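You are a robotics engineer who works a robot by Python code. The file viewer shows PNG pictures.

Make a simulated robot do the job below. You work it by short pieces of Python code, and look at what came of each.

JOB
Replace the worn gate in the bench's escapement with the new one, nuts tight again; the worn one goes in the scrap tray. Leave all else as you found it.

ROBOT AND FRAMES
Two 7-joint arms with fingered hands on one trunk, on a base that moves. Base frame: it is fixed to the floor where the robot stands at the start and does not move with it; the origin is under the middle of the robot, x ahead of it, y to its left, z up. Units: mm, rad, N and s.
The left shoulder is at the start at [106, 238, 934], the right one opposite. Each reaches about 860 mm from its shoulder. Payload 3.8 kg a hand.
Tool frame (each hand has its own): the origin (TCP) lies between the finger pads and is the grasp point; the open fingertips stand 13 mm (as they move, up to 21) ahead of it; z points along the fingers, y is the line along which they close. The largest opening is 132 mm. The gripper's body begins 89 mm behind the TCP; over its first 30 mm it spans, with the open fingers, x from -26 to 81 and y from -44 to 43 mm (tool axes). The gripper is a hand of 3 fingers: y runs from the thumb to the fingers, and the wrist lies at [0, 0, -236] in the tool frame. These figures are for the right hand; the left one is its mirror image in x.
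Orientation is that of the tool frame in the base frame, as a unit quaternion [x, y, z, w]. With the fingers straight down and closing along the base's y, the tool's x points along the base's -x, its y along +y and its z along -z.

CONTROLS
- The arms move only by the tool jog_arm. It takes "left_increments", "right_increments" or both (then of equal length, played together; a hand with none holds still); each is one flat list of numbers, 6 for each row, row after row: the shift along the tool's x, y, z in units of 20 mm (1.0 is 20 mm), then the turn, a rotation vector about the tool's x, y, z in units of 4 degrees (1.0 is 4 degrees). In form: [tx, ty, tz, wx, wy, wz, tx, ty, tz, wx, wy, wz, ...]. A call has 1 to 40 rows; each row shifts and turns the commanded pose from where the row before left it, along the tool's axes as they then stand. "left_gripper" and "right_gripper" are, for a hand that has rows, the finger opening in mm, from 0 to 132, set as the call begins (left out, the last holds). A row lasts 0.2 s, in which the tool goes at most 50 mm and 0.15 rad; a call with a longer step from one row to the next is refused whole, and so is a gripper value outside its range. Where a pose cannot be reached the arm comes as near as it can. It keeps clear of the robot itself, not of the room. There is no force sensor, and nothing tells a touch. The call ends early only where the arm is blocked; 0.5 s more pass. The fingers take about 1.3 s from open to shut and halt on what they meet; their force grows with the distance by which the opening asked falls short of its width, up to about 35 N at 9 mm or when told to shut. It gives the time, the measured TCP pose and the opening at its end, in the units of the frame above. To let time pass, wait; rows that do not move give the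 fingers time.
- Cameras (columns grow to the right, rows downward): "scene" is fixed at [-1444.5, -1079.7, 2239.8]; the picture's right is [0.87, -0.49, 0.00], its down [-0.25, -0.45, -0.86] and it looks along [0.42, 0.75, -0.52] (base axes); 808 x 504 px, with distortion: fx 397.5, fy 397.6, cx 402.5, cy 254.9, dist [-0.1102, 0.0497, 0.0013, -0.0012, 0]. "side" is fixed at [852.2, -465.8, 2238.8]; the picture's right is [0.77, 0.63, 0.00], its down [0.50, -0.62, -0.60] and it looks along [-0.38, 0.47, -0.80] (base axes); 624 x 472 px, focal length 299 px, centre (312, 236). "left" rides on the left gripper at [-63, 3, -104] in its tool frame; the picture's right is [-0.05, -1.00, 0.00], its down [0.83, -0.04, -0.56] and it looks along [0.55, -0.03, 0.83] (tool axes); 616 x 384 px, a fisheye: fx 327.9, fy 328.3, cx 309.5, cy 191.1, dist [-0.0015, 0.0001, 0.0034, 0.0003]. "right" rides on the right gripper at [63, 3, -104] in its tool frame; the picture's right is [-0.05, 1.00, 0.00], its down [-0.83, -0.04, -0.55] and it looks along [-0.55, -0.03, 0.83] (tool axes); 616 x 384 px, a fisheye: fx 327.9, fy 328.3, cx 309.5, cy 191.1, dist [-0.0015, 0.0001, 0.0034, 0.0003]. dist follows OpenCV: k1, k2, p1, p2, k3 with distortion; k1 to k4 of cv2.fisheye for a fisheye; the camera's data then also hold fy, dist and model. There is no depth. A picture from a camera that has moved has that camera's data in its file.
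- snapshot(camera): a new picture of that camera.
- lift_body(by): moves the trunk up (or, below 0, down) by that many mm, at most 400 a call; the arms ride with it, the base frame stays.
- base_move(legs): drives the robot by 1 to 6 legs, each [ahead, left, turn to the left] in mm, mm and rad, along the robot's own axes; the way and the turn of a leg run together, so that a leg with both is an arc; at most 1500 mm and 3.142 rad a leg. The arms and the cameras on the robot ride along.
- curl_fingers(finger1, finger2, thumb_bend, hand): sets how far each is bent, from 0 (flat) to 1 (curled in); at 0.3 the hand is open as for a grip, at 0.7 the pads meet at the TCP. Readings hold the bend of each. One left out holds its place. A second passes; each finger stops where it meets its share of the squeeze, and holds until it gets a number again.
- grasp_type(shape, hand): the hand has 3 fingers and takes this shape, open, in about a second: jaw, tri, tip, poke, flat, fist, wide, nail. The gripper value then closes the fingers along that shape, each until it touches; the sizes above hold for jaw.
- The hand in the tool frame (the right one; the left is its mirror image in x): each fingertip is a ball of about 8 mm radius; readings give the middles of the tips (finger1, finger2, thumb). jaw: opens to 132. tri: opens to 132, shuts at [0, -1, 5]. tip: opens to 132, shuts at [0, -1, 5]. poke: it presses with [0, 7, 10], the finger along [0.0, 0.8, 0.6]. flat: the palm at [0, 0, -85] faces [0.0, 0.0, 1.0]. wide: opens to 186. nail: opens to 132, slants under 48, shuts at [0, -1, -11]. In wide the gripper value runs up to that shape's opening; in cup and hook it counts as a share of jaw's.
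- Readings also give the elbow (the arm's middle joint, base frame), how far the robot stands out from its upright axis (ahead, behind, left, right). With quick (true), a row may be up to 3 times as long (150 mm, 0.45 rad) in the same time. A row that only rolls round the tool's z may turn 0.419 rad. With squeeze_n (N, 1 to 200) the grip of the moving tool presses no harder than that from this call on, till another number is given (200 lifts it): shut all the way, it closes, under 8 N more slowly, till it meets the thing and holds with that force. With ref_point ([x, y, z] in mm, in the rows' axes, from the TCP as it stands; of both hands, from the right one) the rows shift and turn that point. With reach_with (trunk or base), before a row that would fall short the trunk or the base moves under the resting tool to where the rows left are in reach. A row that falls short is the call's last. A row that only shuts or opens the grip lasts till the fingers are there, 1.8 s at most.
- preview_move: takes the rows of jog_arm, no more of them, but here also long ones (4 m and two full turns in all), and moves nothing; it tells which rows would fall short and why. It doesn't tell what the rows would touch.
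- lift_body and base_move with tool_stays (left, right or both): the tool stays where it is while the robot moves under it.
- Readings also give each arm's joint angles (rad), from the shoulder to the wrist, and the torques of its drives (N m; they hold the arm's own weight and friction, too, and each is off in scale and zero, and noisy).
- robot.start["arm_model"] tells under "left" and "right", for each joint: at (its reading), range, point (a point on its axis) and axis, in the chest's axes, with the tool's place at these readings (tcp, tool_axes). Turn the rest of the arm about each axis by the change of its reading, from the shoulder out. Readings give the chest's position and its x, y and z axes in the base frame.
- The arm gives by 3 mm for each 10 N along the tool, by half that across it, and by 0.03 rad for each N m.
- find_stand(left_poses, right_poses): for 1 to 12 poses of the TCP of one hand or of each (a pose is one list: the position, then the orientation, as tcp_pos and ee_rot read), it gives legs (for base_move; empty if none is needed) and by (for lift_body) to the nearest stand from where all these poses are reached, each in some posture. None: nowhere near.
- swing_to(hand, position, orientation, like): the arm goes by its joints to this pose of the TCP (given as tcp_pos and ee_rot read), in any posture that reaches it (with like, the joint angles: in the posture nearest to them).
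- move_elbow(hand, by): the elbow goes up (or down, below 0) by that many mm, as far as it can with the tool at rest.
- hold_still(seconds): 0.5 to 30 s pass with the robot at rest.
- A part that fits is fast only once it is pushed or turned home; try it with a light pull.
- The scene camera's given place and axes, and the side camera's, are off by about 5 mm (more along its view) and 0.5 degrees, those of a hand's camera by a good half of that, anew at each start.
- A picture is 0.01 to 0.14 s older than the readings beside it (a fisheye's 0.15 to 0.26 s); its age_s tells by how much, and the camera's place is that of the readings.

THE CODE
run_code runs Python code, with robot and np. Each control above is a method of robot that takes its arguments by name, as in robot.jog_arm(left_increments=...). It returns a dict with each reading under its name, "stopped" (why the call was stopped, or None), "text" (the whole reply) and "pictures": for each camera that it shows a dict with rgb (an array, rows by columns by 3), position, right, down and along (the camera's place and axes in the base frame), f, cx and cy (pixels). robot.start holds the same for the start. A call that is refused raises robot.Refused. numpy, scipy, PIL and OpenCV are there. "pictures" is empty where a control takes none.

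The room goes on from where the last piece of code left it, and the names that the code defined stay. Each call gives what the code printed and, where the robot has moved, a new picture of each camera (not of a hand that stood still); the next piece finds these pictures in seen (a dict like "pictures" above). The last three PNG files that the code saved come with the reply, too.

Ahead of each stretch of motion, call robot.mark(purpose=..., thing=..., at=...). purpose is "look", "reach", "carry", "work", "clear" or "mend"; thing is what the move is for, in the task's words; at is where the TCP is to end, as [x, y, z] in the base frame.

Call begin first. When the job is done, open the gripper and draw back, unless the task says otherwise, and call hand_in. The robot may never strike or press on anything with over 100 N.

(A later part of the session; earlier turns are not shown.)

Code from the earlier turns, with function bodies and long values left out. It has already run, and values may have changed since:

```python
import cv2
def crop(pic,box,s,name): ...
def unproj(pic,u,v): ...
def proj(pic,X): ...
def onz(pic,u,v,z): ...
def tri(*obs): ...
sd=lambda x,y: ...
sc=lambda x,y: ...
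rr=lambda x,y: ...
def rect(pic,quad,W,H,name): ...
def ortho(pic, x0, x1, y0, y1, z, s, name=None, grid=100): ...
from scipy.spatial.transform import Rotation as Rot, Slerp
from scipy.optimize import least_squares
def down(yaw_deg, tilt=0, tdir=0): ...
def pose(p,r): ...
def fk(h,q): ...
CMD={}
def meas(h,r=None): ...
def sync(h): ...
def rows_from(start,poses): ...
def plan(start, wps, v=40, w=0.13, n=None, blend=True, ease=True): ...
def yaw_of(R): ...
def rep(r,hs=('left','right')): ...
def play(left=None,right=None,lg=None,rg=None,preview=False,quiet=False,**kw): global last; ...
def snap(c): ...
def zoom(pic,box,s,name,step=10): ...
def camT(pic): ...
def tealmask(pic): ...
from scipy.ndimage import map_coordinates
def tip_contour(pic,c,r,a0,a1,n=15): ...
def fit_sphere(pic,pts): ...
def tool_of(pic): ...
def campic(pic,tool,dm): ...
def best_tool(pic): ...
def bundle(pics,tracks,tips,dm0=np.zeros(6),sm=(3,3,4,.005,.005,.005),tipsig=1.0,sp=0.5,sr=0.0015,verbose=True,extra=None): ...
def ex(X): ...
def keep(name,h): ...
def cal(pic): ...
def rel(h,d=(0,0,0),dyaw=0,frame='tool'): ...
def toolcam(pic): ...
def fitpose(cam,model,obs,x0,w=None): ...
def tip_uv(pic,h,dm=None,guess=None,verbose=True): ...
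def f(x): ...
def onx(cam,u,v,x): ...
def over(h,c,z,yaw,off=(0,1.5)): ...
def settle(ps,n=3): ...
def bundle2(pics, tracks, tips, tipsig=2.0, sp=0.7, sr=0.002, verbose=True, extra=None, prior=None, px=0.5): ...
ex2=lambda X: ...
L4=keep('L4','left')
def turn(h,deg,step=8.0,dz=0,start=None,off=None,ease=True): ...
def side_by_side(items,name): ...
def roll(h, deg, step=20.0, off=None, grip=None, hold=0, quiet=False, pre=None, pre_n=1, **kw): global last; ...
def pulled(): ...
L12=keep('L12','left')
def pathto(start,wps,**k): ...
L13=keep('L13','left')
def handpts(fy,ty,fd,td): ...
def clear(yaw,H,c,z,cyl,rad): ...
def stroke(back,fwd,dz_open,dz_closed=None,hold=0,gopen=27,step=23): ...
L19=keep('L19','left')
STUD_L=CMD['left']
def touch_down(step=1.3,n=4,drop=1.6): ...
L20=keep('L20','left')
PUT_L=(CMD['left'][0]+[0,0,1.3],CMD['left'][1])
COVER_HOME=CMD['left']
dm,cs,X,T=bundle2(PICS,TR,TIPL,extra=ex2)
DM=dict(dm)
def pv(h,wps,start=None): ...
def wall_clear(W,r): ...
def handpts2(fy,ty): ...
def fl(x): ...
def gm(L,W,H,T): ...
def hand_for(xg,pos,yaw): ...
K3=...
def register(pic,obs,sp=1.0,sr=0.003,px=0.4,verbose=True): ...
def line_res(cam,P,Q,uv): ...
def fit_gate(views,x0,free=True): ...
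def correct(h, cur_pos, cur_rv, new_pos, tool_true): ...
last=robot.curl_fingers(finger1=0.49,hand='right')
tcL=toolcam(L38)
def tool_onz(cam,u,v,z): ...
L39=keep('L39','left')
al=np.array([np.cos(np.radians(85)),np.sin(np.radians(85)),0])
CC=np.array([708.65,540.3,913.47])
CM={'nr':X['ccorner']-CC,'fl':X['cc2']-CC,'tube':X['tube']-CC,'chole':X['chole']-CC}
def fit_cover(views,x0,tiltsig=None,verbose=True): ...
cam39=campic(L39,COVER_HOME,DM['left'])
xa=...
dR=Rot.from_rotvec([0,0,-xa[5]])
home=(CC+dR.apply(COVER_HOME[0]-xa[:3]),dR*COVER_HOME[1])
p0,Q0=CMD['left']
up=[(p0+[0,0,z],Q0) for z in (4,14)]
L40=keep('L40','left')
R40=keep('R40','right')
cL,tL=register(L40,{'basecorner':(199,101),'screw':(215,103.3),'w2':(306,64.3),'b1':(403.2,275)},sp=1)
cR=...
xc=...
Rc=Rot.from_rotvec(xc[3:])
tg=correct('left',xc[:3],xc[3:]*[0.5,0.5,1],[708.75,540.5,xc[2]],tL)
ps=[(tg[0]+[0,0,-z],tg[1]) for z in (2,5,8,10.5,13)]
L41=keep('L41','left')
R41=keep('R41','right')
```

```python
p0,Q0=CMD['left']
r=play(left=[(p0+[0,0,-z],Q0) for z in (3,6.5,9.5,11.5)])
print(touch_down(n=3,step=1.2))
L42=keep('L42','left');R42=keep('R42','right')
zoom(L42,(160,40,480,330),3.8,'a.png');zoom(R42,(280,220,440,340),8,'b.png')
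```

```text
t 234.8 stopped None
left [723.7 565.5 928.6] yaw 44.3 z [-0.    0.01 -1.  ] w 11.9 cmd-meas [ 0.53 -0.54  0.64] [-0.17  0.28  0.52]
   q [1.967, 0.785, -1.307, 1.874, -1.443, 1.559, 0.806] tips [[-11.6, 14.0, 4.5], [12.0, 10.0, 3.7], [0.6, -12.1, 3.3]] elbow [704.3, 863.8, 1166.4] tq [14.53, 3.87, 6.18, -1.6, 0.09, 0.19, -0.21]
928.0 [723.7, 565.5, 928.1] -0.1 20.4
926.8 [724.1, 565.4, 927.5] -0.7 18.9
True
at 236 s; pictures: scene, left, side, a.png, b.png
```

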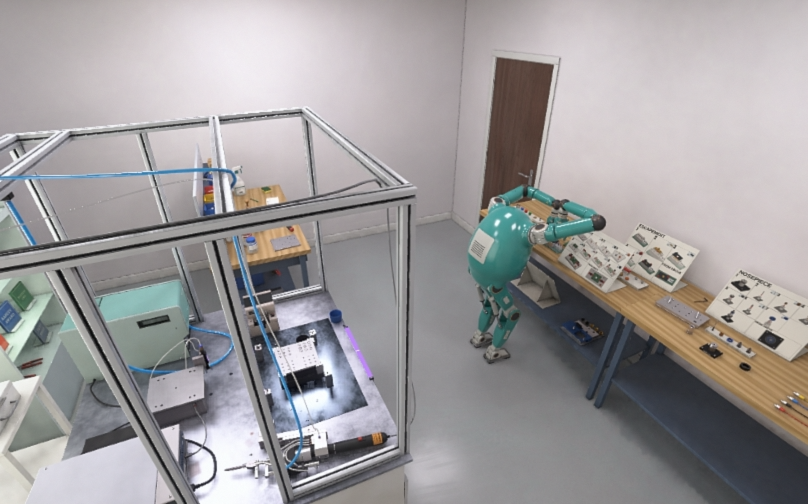

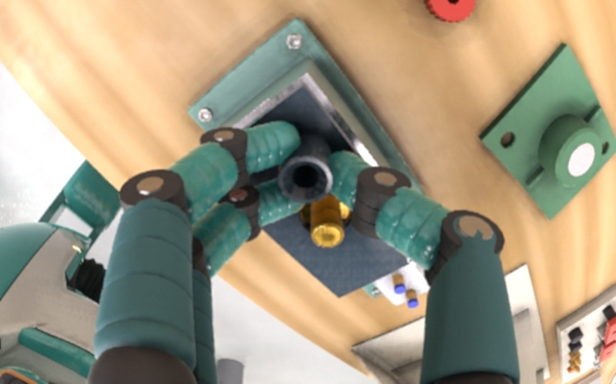

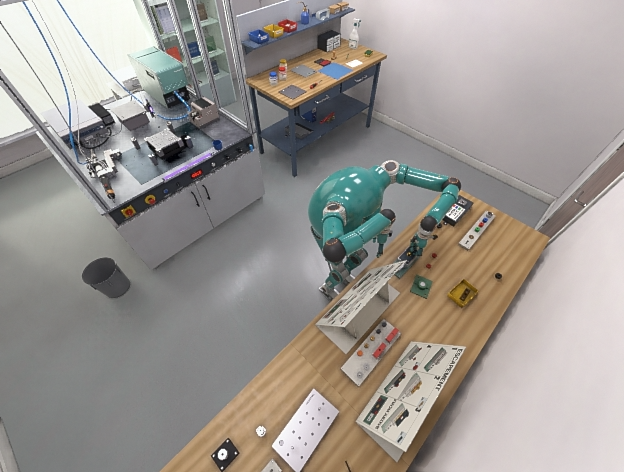

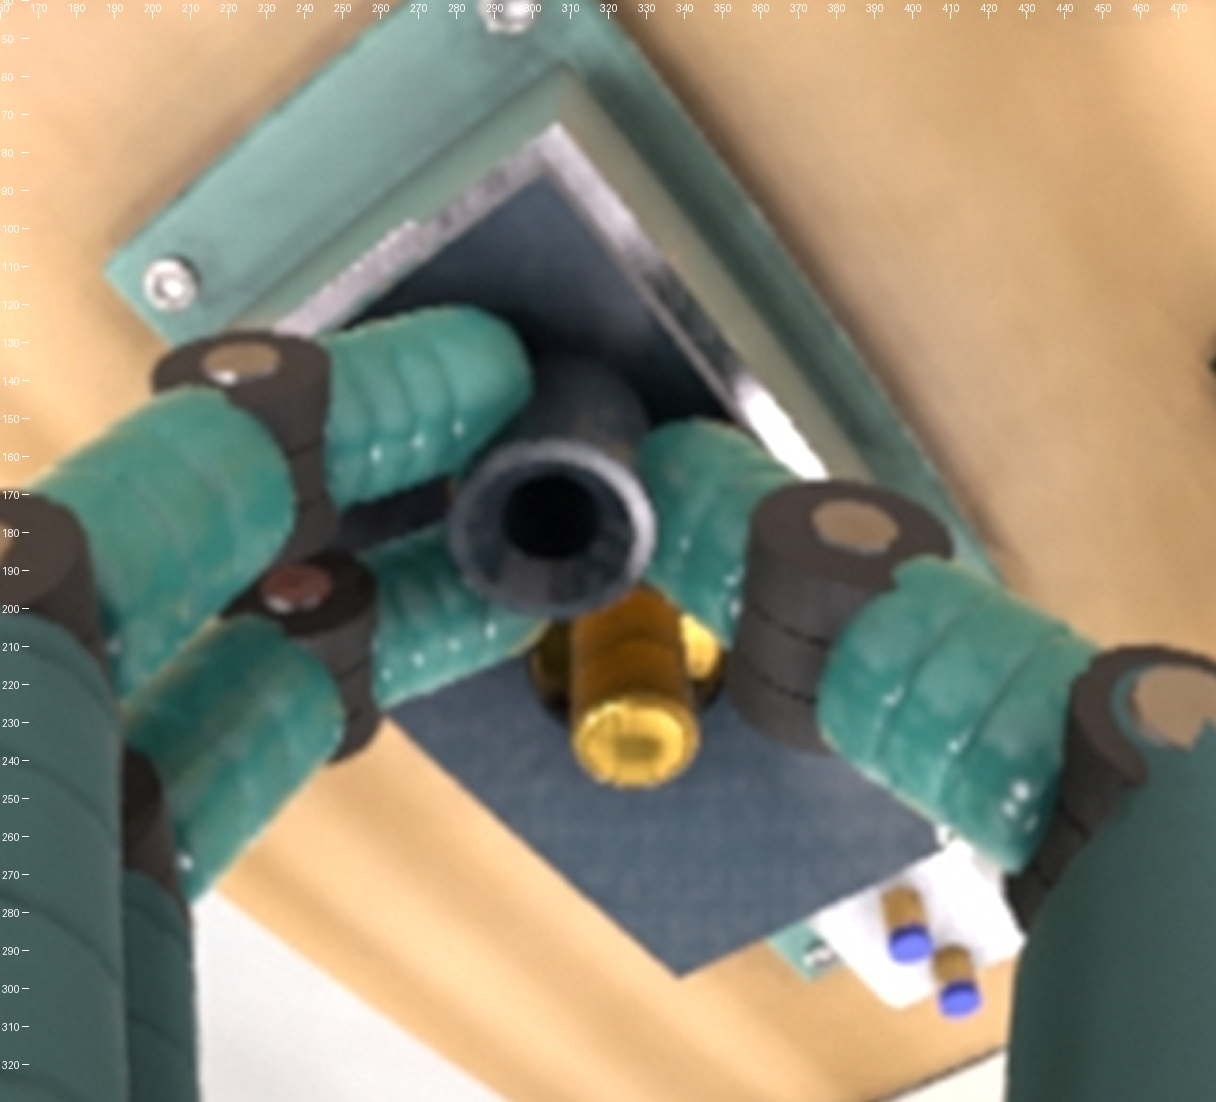

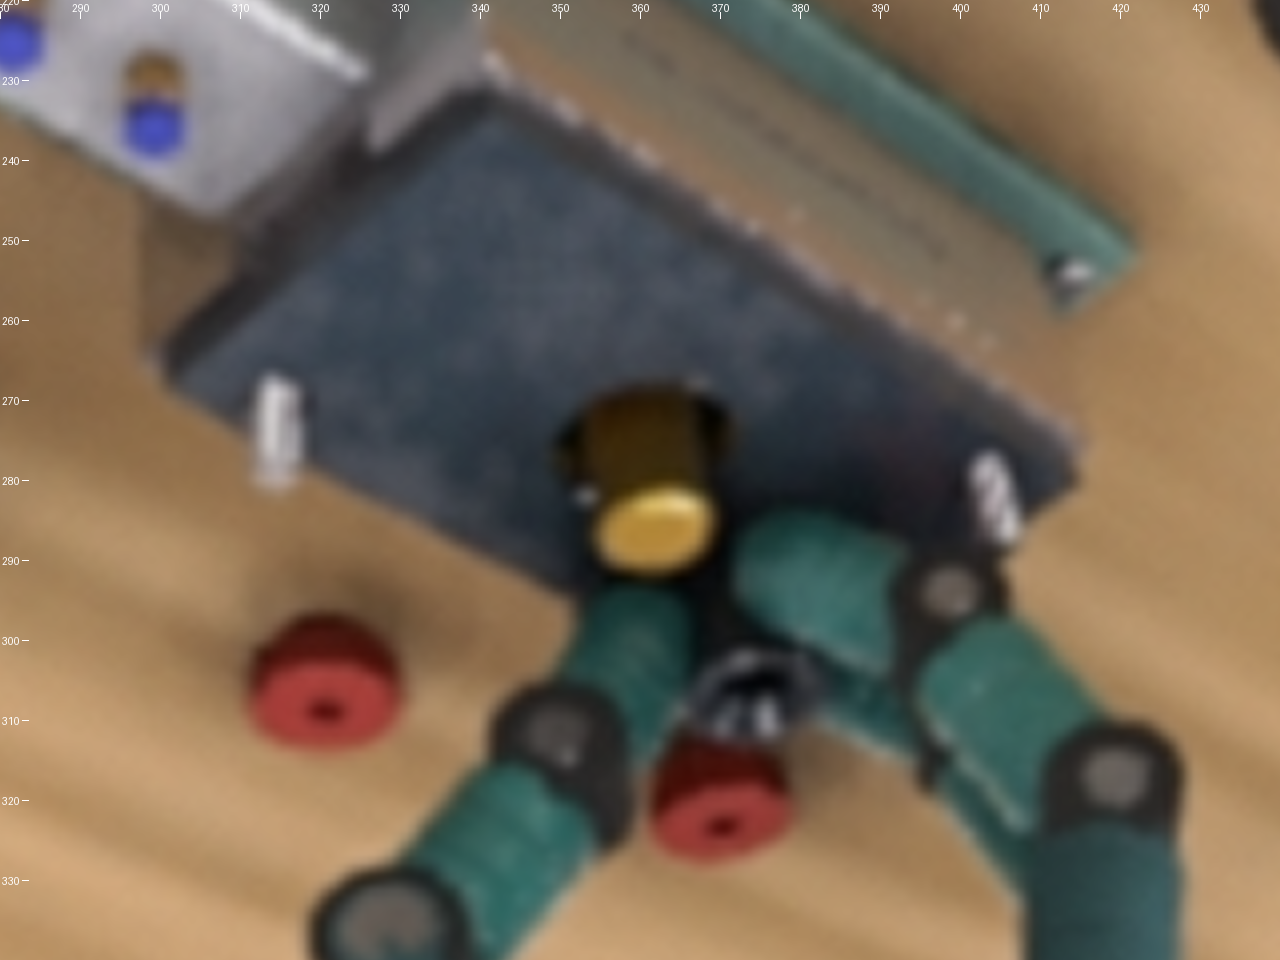

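```python
robot.mark(purpose="clear",thing="cover",at=[724,565,960])
play(left=[rel('left',(0,0,-1.0))],lg=28,quiet=True)
robot.mark(purpose="reach",thing="front nut",at=[float(v) for v in PUT_L[0]])
p0,Q0=CMD['left']
up=[(p0+[0,0,z],Q0) for z in (6,18)]
ps=up+plan(up[-1],[(p0+[8,8,36],Q0),(PUT_L[0]+[-22,-20,75],PUT_L[1]),(PUT_L[0]+[0,0,42],PUT_L[1]),(PUT_L[0]+[0,0,20],PUT_L[1])],v=28)
r=play(left=settle(ps))
L43=keep('L43','left');R43=keep('R43','right')
def nut_uv(pic,g):
    # centre of the dark bore in a nut's top
    im=pic['rgb'].astype(float); u0,v0=int(round(g[0])),int(round(g[1]))
    for it in range(3):
        w=im[v0-14:v0+15,u0-14:u0+15]; red=w[...,0]-0.5*(w[...,1]+w[...,2]); top=np.percentile(red,75)
        m=np.clip((top*0.75-red)/(top*0.5),0,1); yy,xx=np.mgrid[-14:15,-14:15]; m*=(np.hypot(xx,yy)<13)
        u=u0+(m*xx).sum()/m.sum(); v=v0+(m*yy).sum()/m.sum(); u0,v0=int(round(u)),int(round(v))
    return np.array([u,v])
uv=nut_uv(L43,(309,150)); print(uv,tool_onz(tcL,*uv,21.5))
print([ (n,nut_uv(p,(308,173)).round(1).tolist()) for n,p in (('L12',L12),('L13',L13),('L19',L19),('L20',L20),('L4',L4))])
zoom(L43,(200,80,420,240),5,'a.png');zoom(R43,(280,220,440,340),8,'b.png')
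```

```text
t 239.1 stopped None
left [813.6 653.8 894.9] yaw 39.8 z [ 0.  0. -1.] w 27.5 cmd-meas [-0.19 -0.49  1.3 ] [-0.04  0.11  0.23]
   q [1.831, 0.963, -1.304, 1.716, -1.517, 1.527, 0.365] tips [[-11.8, 22.4, 4.5], [11.9, 21.6, 5.3], [-0.3, -23.0, 3.4]] elbow [687.4, 925.9, 1141.7] tq [15.42, 5.34, 6.48, -0.74, 0.09, 0.19, -0.13]
[313.88 152.61] [ 1.32 -0.22 21.5 ]
[('L12', [307.2, 170.9]), ('L13', [307.1, 171.3]), ('L19', [308.9, 174.3]), ('L20', [308.8, 174.5]), ('L4', [308.7, 173.0])]
at 239 s; pictures: scene, left, side, a.png, b.png
```

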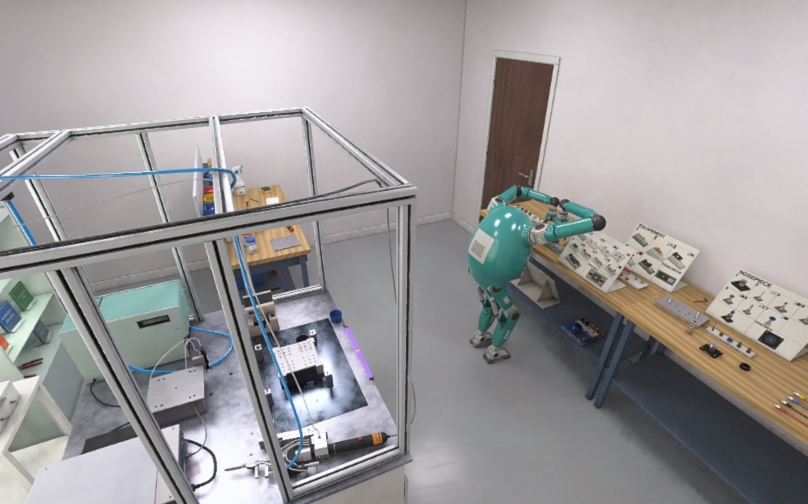

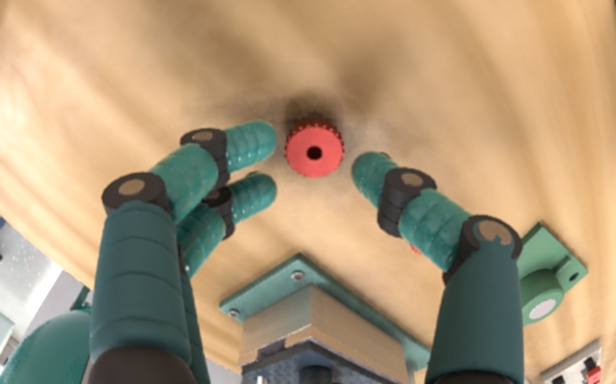

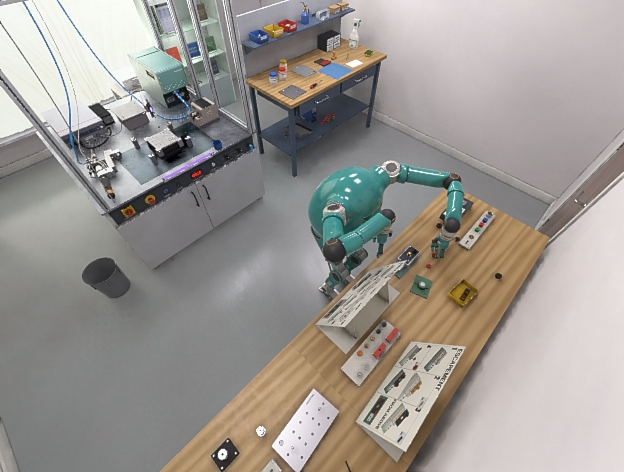

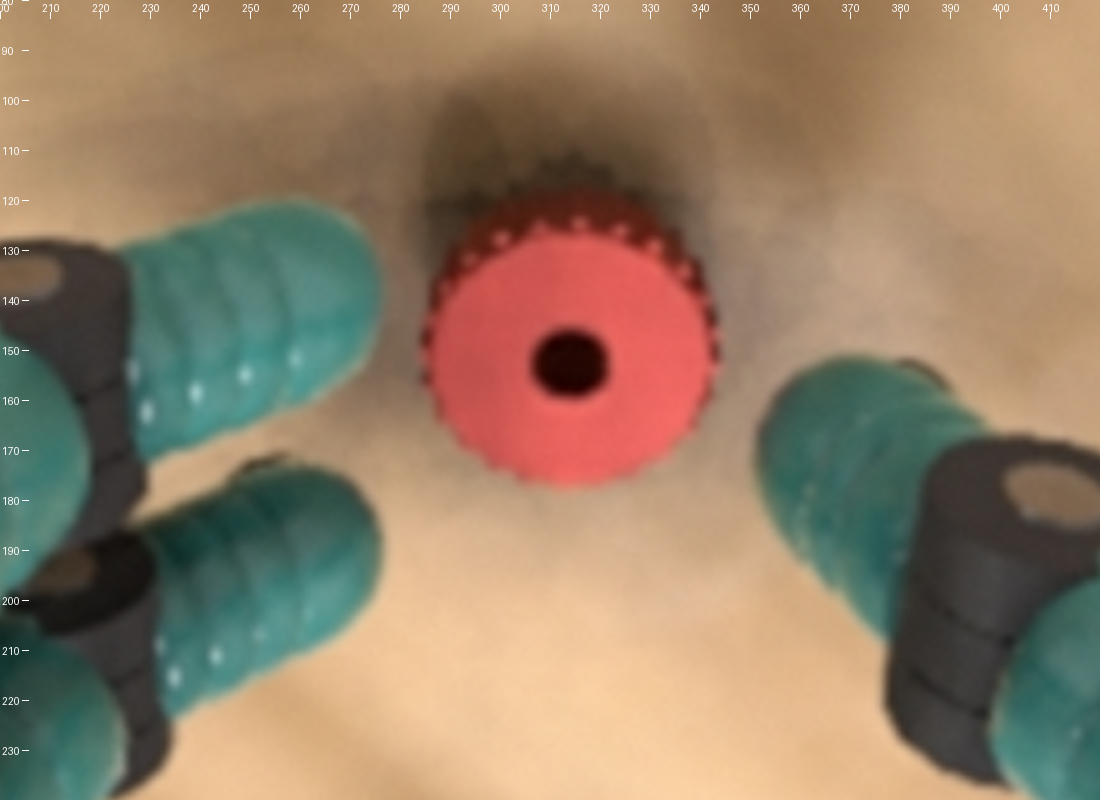

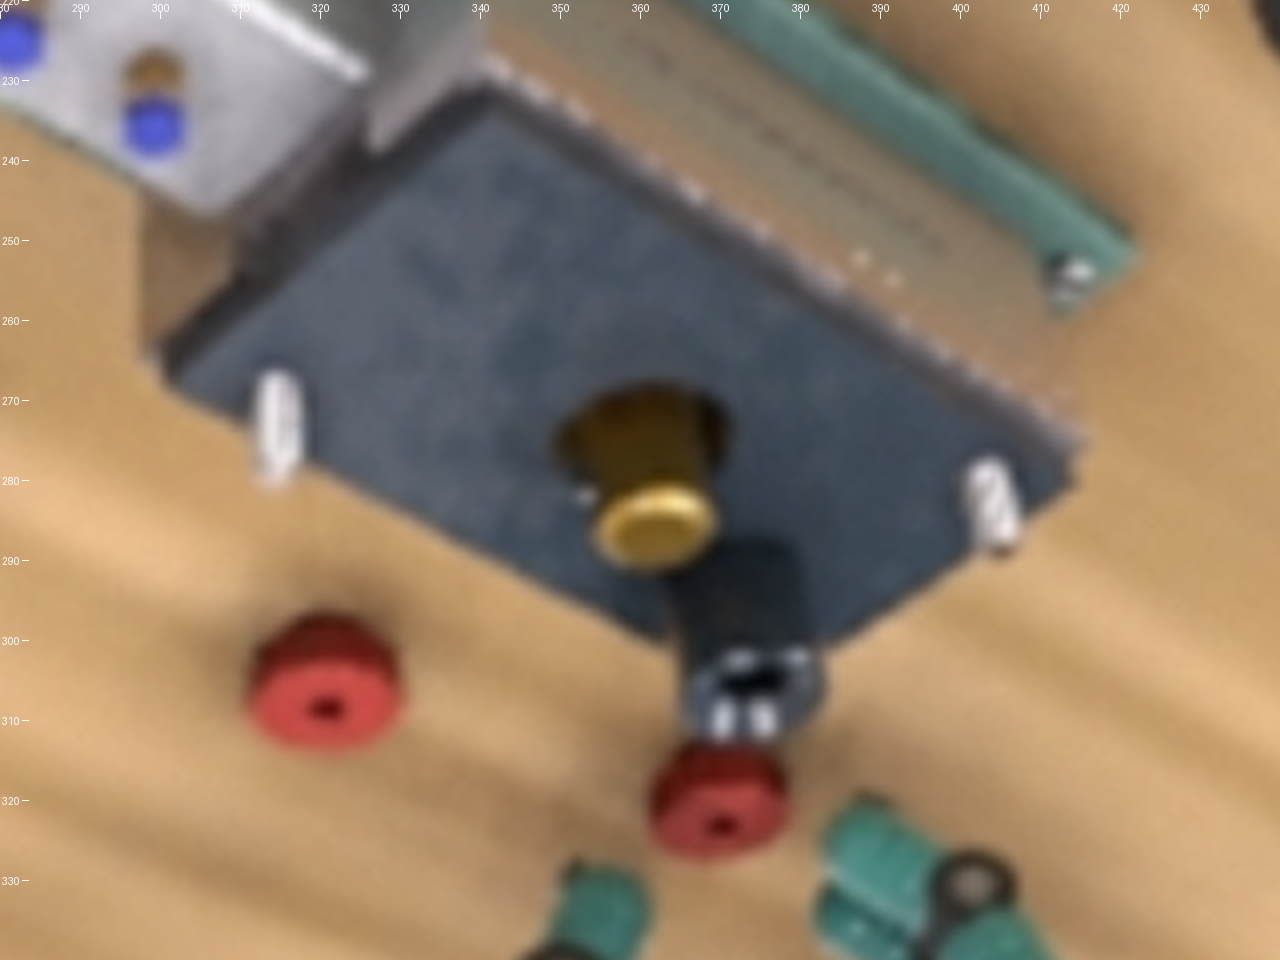

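```python
d=np.array([0.6,-2.2,0])
play(left=plan(CMD['left'],[rel('left',d+[0,0,8]),rel('left',d+[0,0,19.7])],v=10),quiet=True)
play(left=[CMD['left']],lg=0)
robot.mark(purpose="carry",thing="front nut",at=[float(v) for v in STUD_L[0]])
p0,Q0=CMD['left']
up=[(p0+[0,0,z],Q0) for z in (4,14)]
hv=(np.array([STUD_L[0][0],STUD_L[0][1],949.]),STUD_L[1])
ps=up+plan(up[-1],[(p0+[-4,-2,70],Q0),([750,625,972],down(34)),(hv[0]+[3,2,18],hv[1]),hv],v=26)
print([p.round(0).tolist() for p,_ in ps])
r=play(left=settle(ps))
L44=keep('L44','left');R44=keep('R44','right')
print(nut_uv(L44,(308,173)))
zoom(L44,(200,0,560,240),3.6,'a.png');zoom(R44,(350,250,450,340),11,'b.png')
```

```text
t 241.6 stopped None
left [815.5 651.  876.9] yaw 39.8 z [ 0.  0. -1.] w 18.4 cmd-meas [-1.13  0.24 -0.4 ] [-0.04  0.11  0.23]
   q [1.831, 0.949, -1.346, 1.703, -1.529, 1.484, 0.365] tips [[-11.7, 15.1, 5.1], [12.0, 15.9, 4.8], [0.2, -16.0, 2.0]] elbow [689.9, 921.9, 1137.7] tq [15.22, 4.59, 6.57, -0.98, 0.08, 0.2, -0.15]
[[814.0, 651.0, 880.0], [814.0, 651.0, 890.0], [813.0, 651.0, 903.0], [812.0, 650.0, 925.0], [803.0, 646.0, 945.0], [785.0, 639.0, 957.0], [764.0, 630.0, 966.0], [743.0, 619.0, 970.0], [723.0, 605.0, 969.0], [704.0, 591.0, 965.0], [694.0, 583.0, 958.0], [692.0, 582.0, 949.0]]
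t 244.8 stopped None
left [691.6 582.8 948.2] yaw 30.3 z [ 0.  0. -1.] w 18.0 cmd-meas [ 0.5  -0.44  0.8 ] [-0.25  0.05  0.23]
   q [1.983, 0.855, -1.278, 2.018, -1.398, 1.562, 0.646] tips [[-11.7, 15.1, 5.1], [12.0, 15.9, 4.8], [0.2, -16.0, 2.0]] elbow [695.3, 881.6, 1183.1] tq [13.84, 4.53, 6.17, -1.7, 0.1, 0.22, -0.19]
[307.64 177.71]
at 245 s; pictures: scene, left, side, a.png, b.png
```

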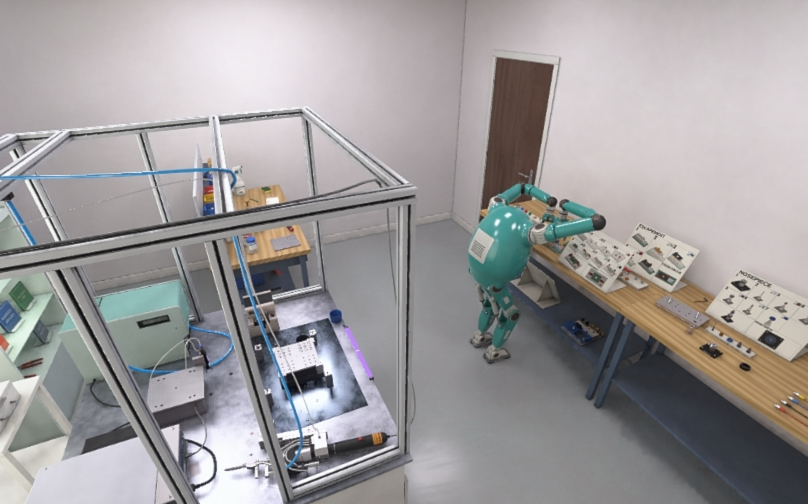

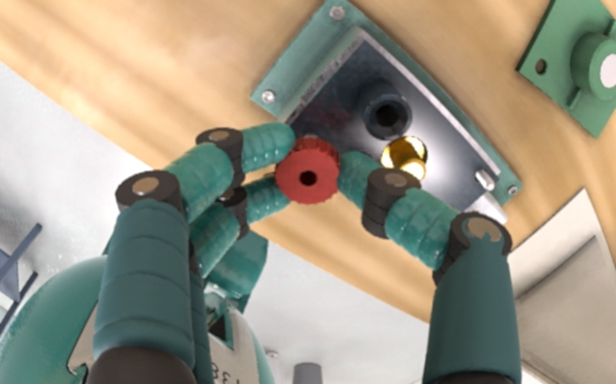

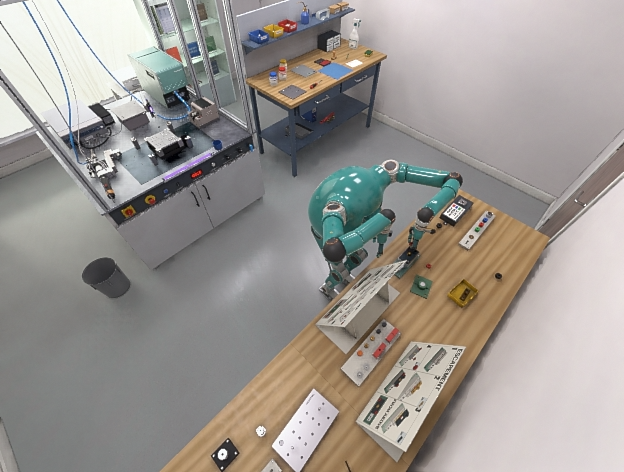

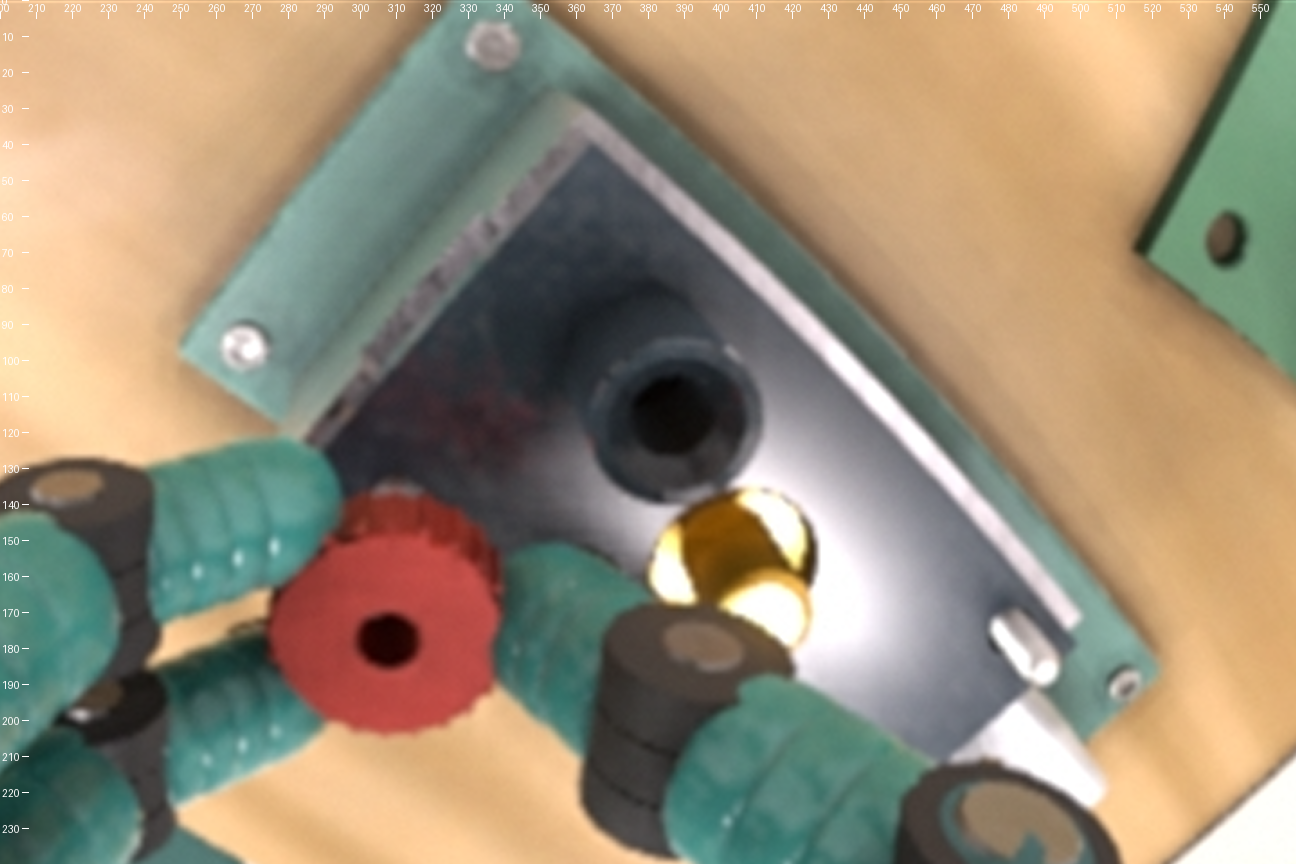

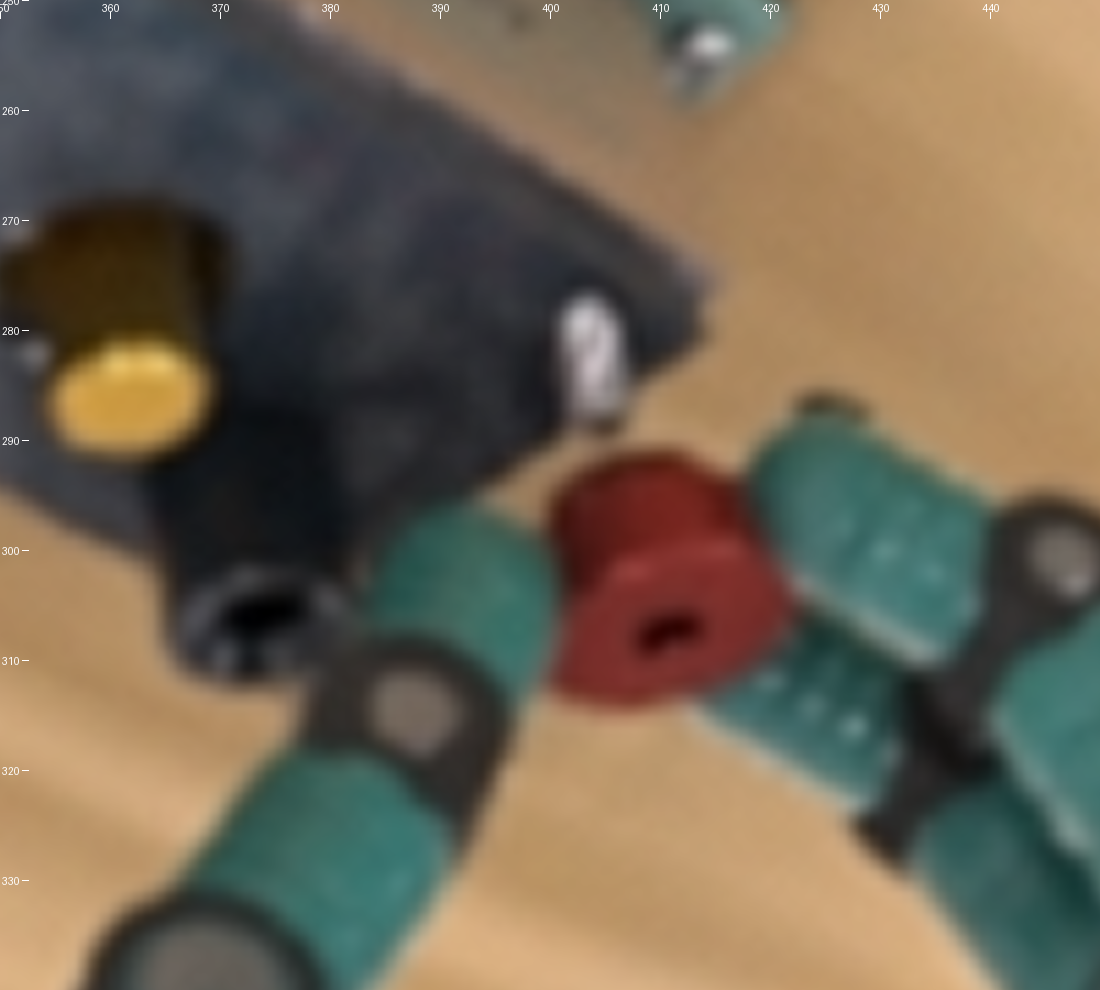

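```python
cL,tL=register(L44,{'basecorner':(249.7,97.7),'screw':(267.8,96.3),'w2':(363.5,30),'ghole':(540.3,66.5),'studR':(489.7,185),'w1':(500.5,172)},sp=1)
cR,tR=register(R44,{'b1':(281.7,225.7),'b2':(299.3,236.1),'w1':(296.8,264.3),'w3':(416.5,274.8),'basecorner':(422.5,252),'studR':(314.3,279.3)},sp=1.5)
N,e=tri((cL,307.6,177.7),(cR,410.7,307.5));print('nut top',N,e,'in tool',tL[1].inv().apply(N-tL[0]))
print('stud in R',proj(cR,[[*X['nutL'][:2],925.6],[*X['nutL'][:2],913.5]]), 'stud from L27',onz(cs['L27'],254,52.3,925.6),onz(cR,404.2,287.6,925.6))
print('stud axis at nut height in L',proj(cL,[*X['nutL'][:2],N[2]]),'in R',proj(cR,[*X['nutL'][:2],N[2]]))
```

```text
reg [ 0.09  1.09 -0.37] [-0.27  0.08  0.07] [ 0.1  0.3  0.1 -0.1 -0.8 -0.3  0.2  1.4  0.3  0.3  0.3 -1.4]
reg [0.32 0.96 0.65] [ 0.18 -0.04 -0.17] [-0.  -0.5 -0.  -0.3  0.2  0.7 -0.3  1.  -0.1 -0.3  0.3 -0.4]
nut top [690.6 585.8 949.8] [0.1, 0.1] in tool [-0.02  2.44 -1.77]
stud in R [[404.98 288.18]
 [402.69 279.34]] stud from L27 [690.43 583.88 925.6 ] [690.29 582.64 925.6 ]
stud axis at nut height in L [[311.57 179.82]] in R [[409.74 307.04]]
at 245 s; pictures: none, as the robot has not moved
```

```python
def outline(pic,c):
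    im=pic['rgb'].astype(np.float32); red=cv2.GaussianBlur((im[...,0]-0.5*(im[...,1]+im[...,2]))/(im.sum(2)/3+15),(0,0),0.6); out=[]
    for a in (-115,-105,-95,-85,-75,-65,-55,-45,-35,55,70,85,100,110):
        rr_=np.arange(20,48,0.1); pr=map_coordinates(red,[c[1]+rr_*np.sin(np.radians(a)),c[0]+rr_*np.cos(np.radians(a))],order=1); g=np.gradient(pr); out.append(rr_[np.argmin(g)])
    return np.array(out).round(1)
for n,p in (('L13',L13),('L19',L19),('L20',L20),('L44',L44)):
    c=nut_uv(p,(308,174)); print(n,c,outline(p,c))
side_by_side([(L20,(308.8-45,174.5-50,308.8+45,174.5+35),7),(L44,(307.6-45,177.7-50,307.6+45,177.7+35),7)],'a.png')
```

```text
L13 [307.09 171.32] [35.5 39.8 41.3 40.6 40.8 40.  39.5 38.8 37.3 29.1 28.3 26.9 27.2 28.2]
L19 [308.93 174.27] [31.3 41.5 41.6 42.3 41.8 41.3 40.1 38.2 37.2 27.7 26.5 26.7 26.3 26.5]
L20 [308.79 174.45] [31.5 40.  39.8 41.5 41.7 41.2 40.3 35.8 37.5 28.6 27.  26.5 26.8 26.3]
L44 [307.64 177.71] [33.7 41.2 39.  40.7 41.3 41.  40.6 38.6 37.2 27.4 26.8 26.2 25.5 26. ]
at 245 s; pictures: a.png
```

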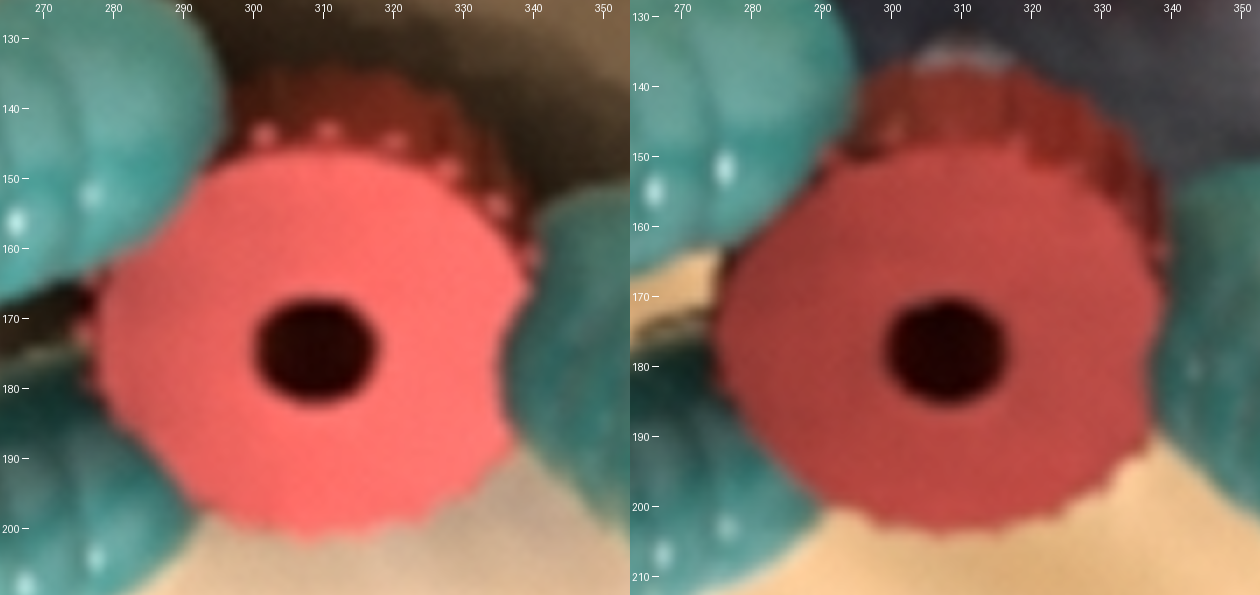

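```python
p0,Q0=CMD['left']; p0=p0+[0,-1.3,0]
r=play(left=[(p0+[0,0,-z],Q0) for z in (3,6.5,9,11.5,13.5)])
if pulled()[1]>18.6:
    print(touch_down(n=4,step=1.4))
L45=keep('L45','left');R45=keep('R45','right')
print(nut_uv(L45,(308,176)))
zoom(L45,(240,110,380,220),6,'a.png');zoom(R45,(350,250,450,340),9,'b.png')
```

```text
t 246.1 stopped None
left [692.2 583.5 936. ] yaw 30.3 z [ 0.  0. -1.] w 18.0 cmd-meas [-0.1  -2.44 -0.5 ] [-0.25  0.05  0.23]
   q [1.962, 0.846, -1.293, 2.021, -1.426, 1.546, 0.651] tips [[-11.7, 15.1, 5.1], [12.0, 15.9, 4.8], [0.2, -16.0, 2.0]] elbow [699.7, 881.4, 1178.2] tq [13.82, 3.98, 6.07, -1.32, -0.06, 0.11, -0.11]
934.1 [692.2, 583.3, 934.8] -0.7 20.2
932.7 [691.4, 583.7, 932.5] 0.2 21.4
931.3 [691.5, 583.8, 932.1] -0.8 18.9
929.9 [691.4, 583.2, 931.3] -1.4 17.2
True
[308.32 178.35]
at 248 s; pictures: scene, left, side, a.png, b.png
```

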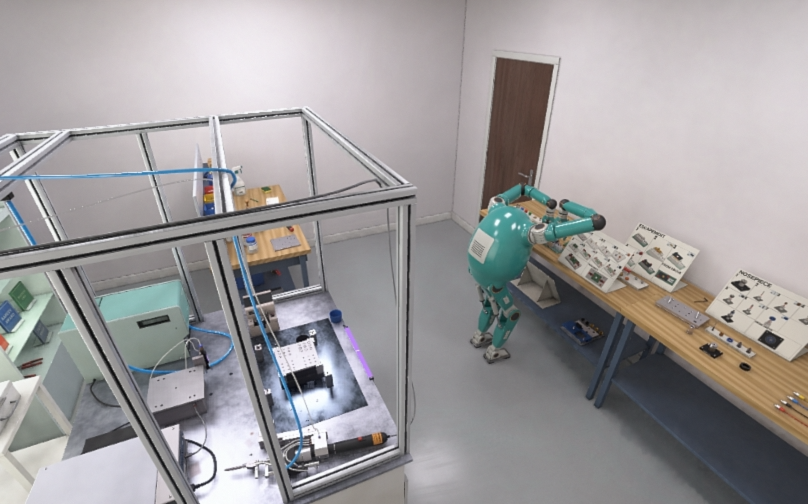

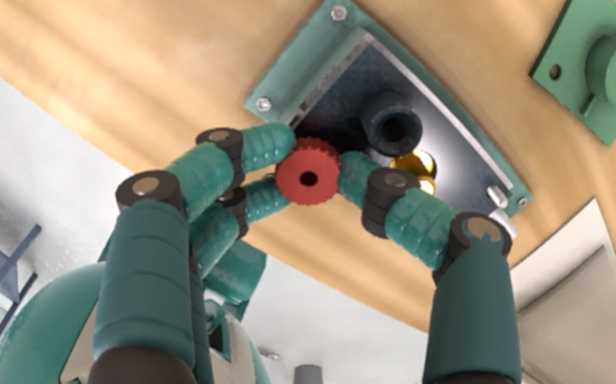

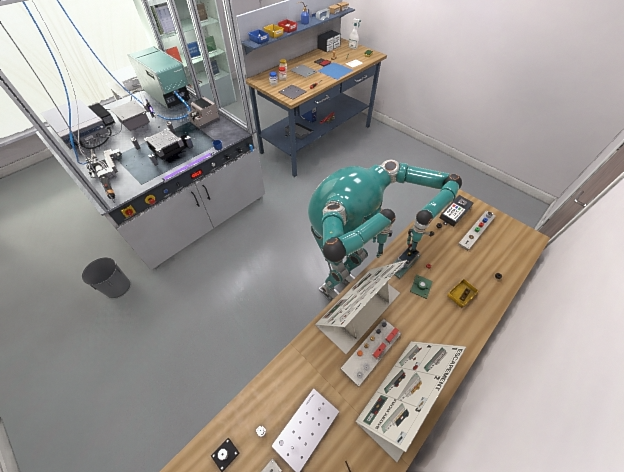

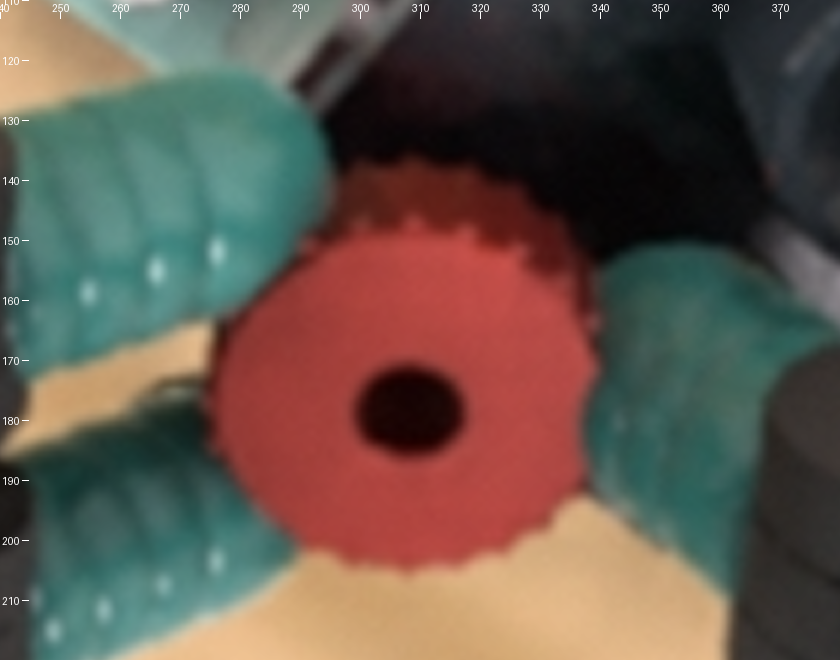

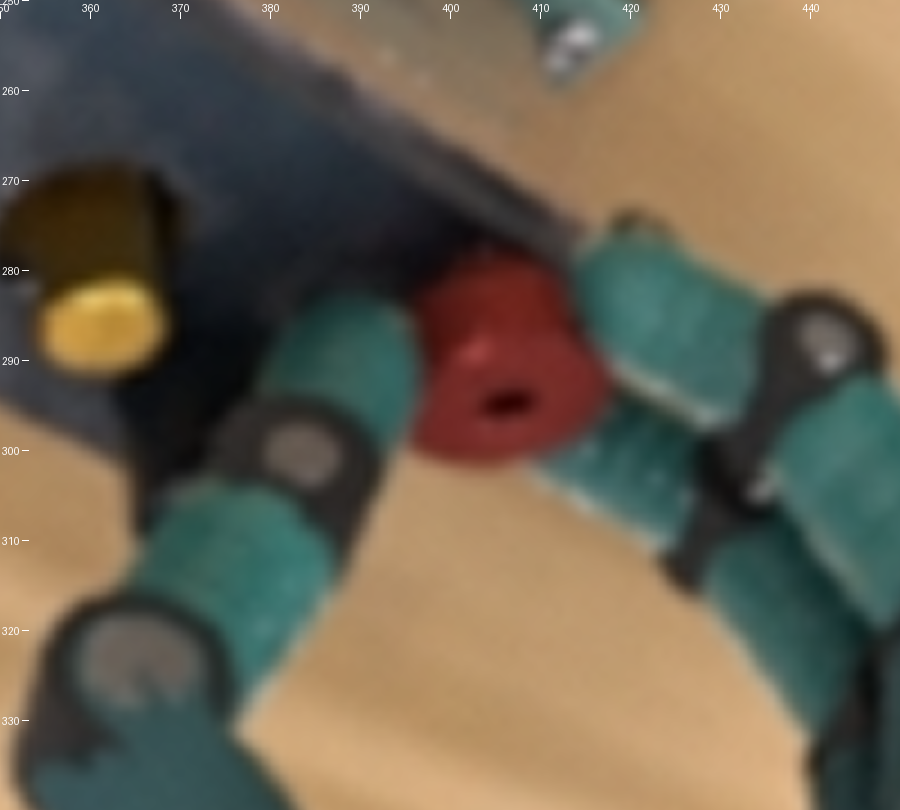

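```python
robot.mark(purpose="work",thing="front nut",at=[692,581.5,929.5])
roll('left',-83,step=17,pre=[0,0.3,0.8]); totL=83
zc=933.8
for k in range(4):
    dz=zc-CMD['left'][0][2]; ok=stroke(83,-83,dz,-1.2); totL+=83; zc-=0.23
    if not ok: break
last=robot.hold_still(seconds=0.5) if False else last
L46=keep('L46','left');R46=keep('R46','right')
print(totL,nut_uv(L46,(308,176)))
zoom(L46,(220,60,400,220),5,'a.png');side_by_side([(R45,(375,260,445,325),9),(R46,(375,260,445,325),9)],'b.png')
```

```text
t 250.0 stopped None
left [689.8 582.2 931.8] yaw -52.3 z [ 0.01  0.   -1.  ] w 18.2 cmd-meas [-0.57 -0.29 -1.1 ] [-0.    0.51 -0.19]
   q [1.892, 0.827, -1.22, 2.039, -1.473, 1.606, -0.77] tips [[-11.9, 14.9, 3.9], [11.9, 15.7, 3.5], [0.2, -16.0, 2.0]] elbow [702.1, 880.1, 1153.7] tq [13.61, 3.56, 5.72, -1.2, -0.27, 0.0, -0.22]
t 254.1 w 20.4 19.9 z 932.6 pull 0.8 20.8 yaw -52.8/-52.5 [14.08, 5.27, 6.68, -1.77, -0.65, 0.29, -0.2]
t 258.2 w 17.7 17.5 z 932.4 pull 1.3 20.5 yaw -53.2/-52.5 [13.86, 3.56, 6.63, -1.91, -0.5, -0.22, -0.21]
t 262.3 w 17.2 17.1 z 932.1 pull 0.1 20.1 yaw -53.1/-52.5 [14.21, 4.71, 5.89, -0.82, 0.13, 1.03, -0.17]
t 266.8 w 17.6 17.0 z 931.9 pull 0.6 17.8 yaw -52.9/-52.5 [12.84, 4.64, 4.94, -1.35, -0.02, 0.69, -0.13]
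415 [307.47 179.84]
at 267 s; pictures: scene, left, side, a.png, b.png
```

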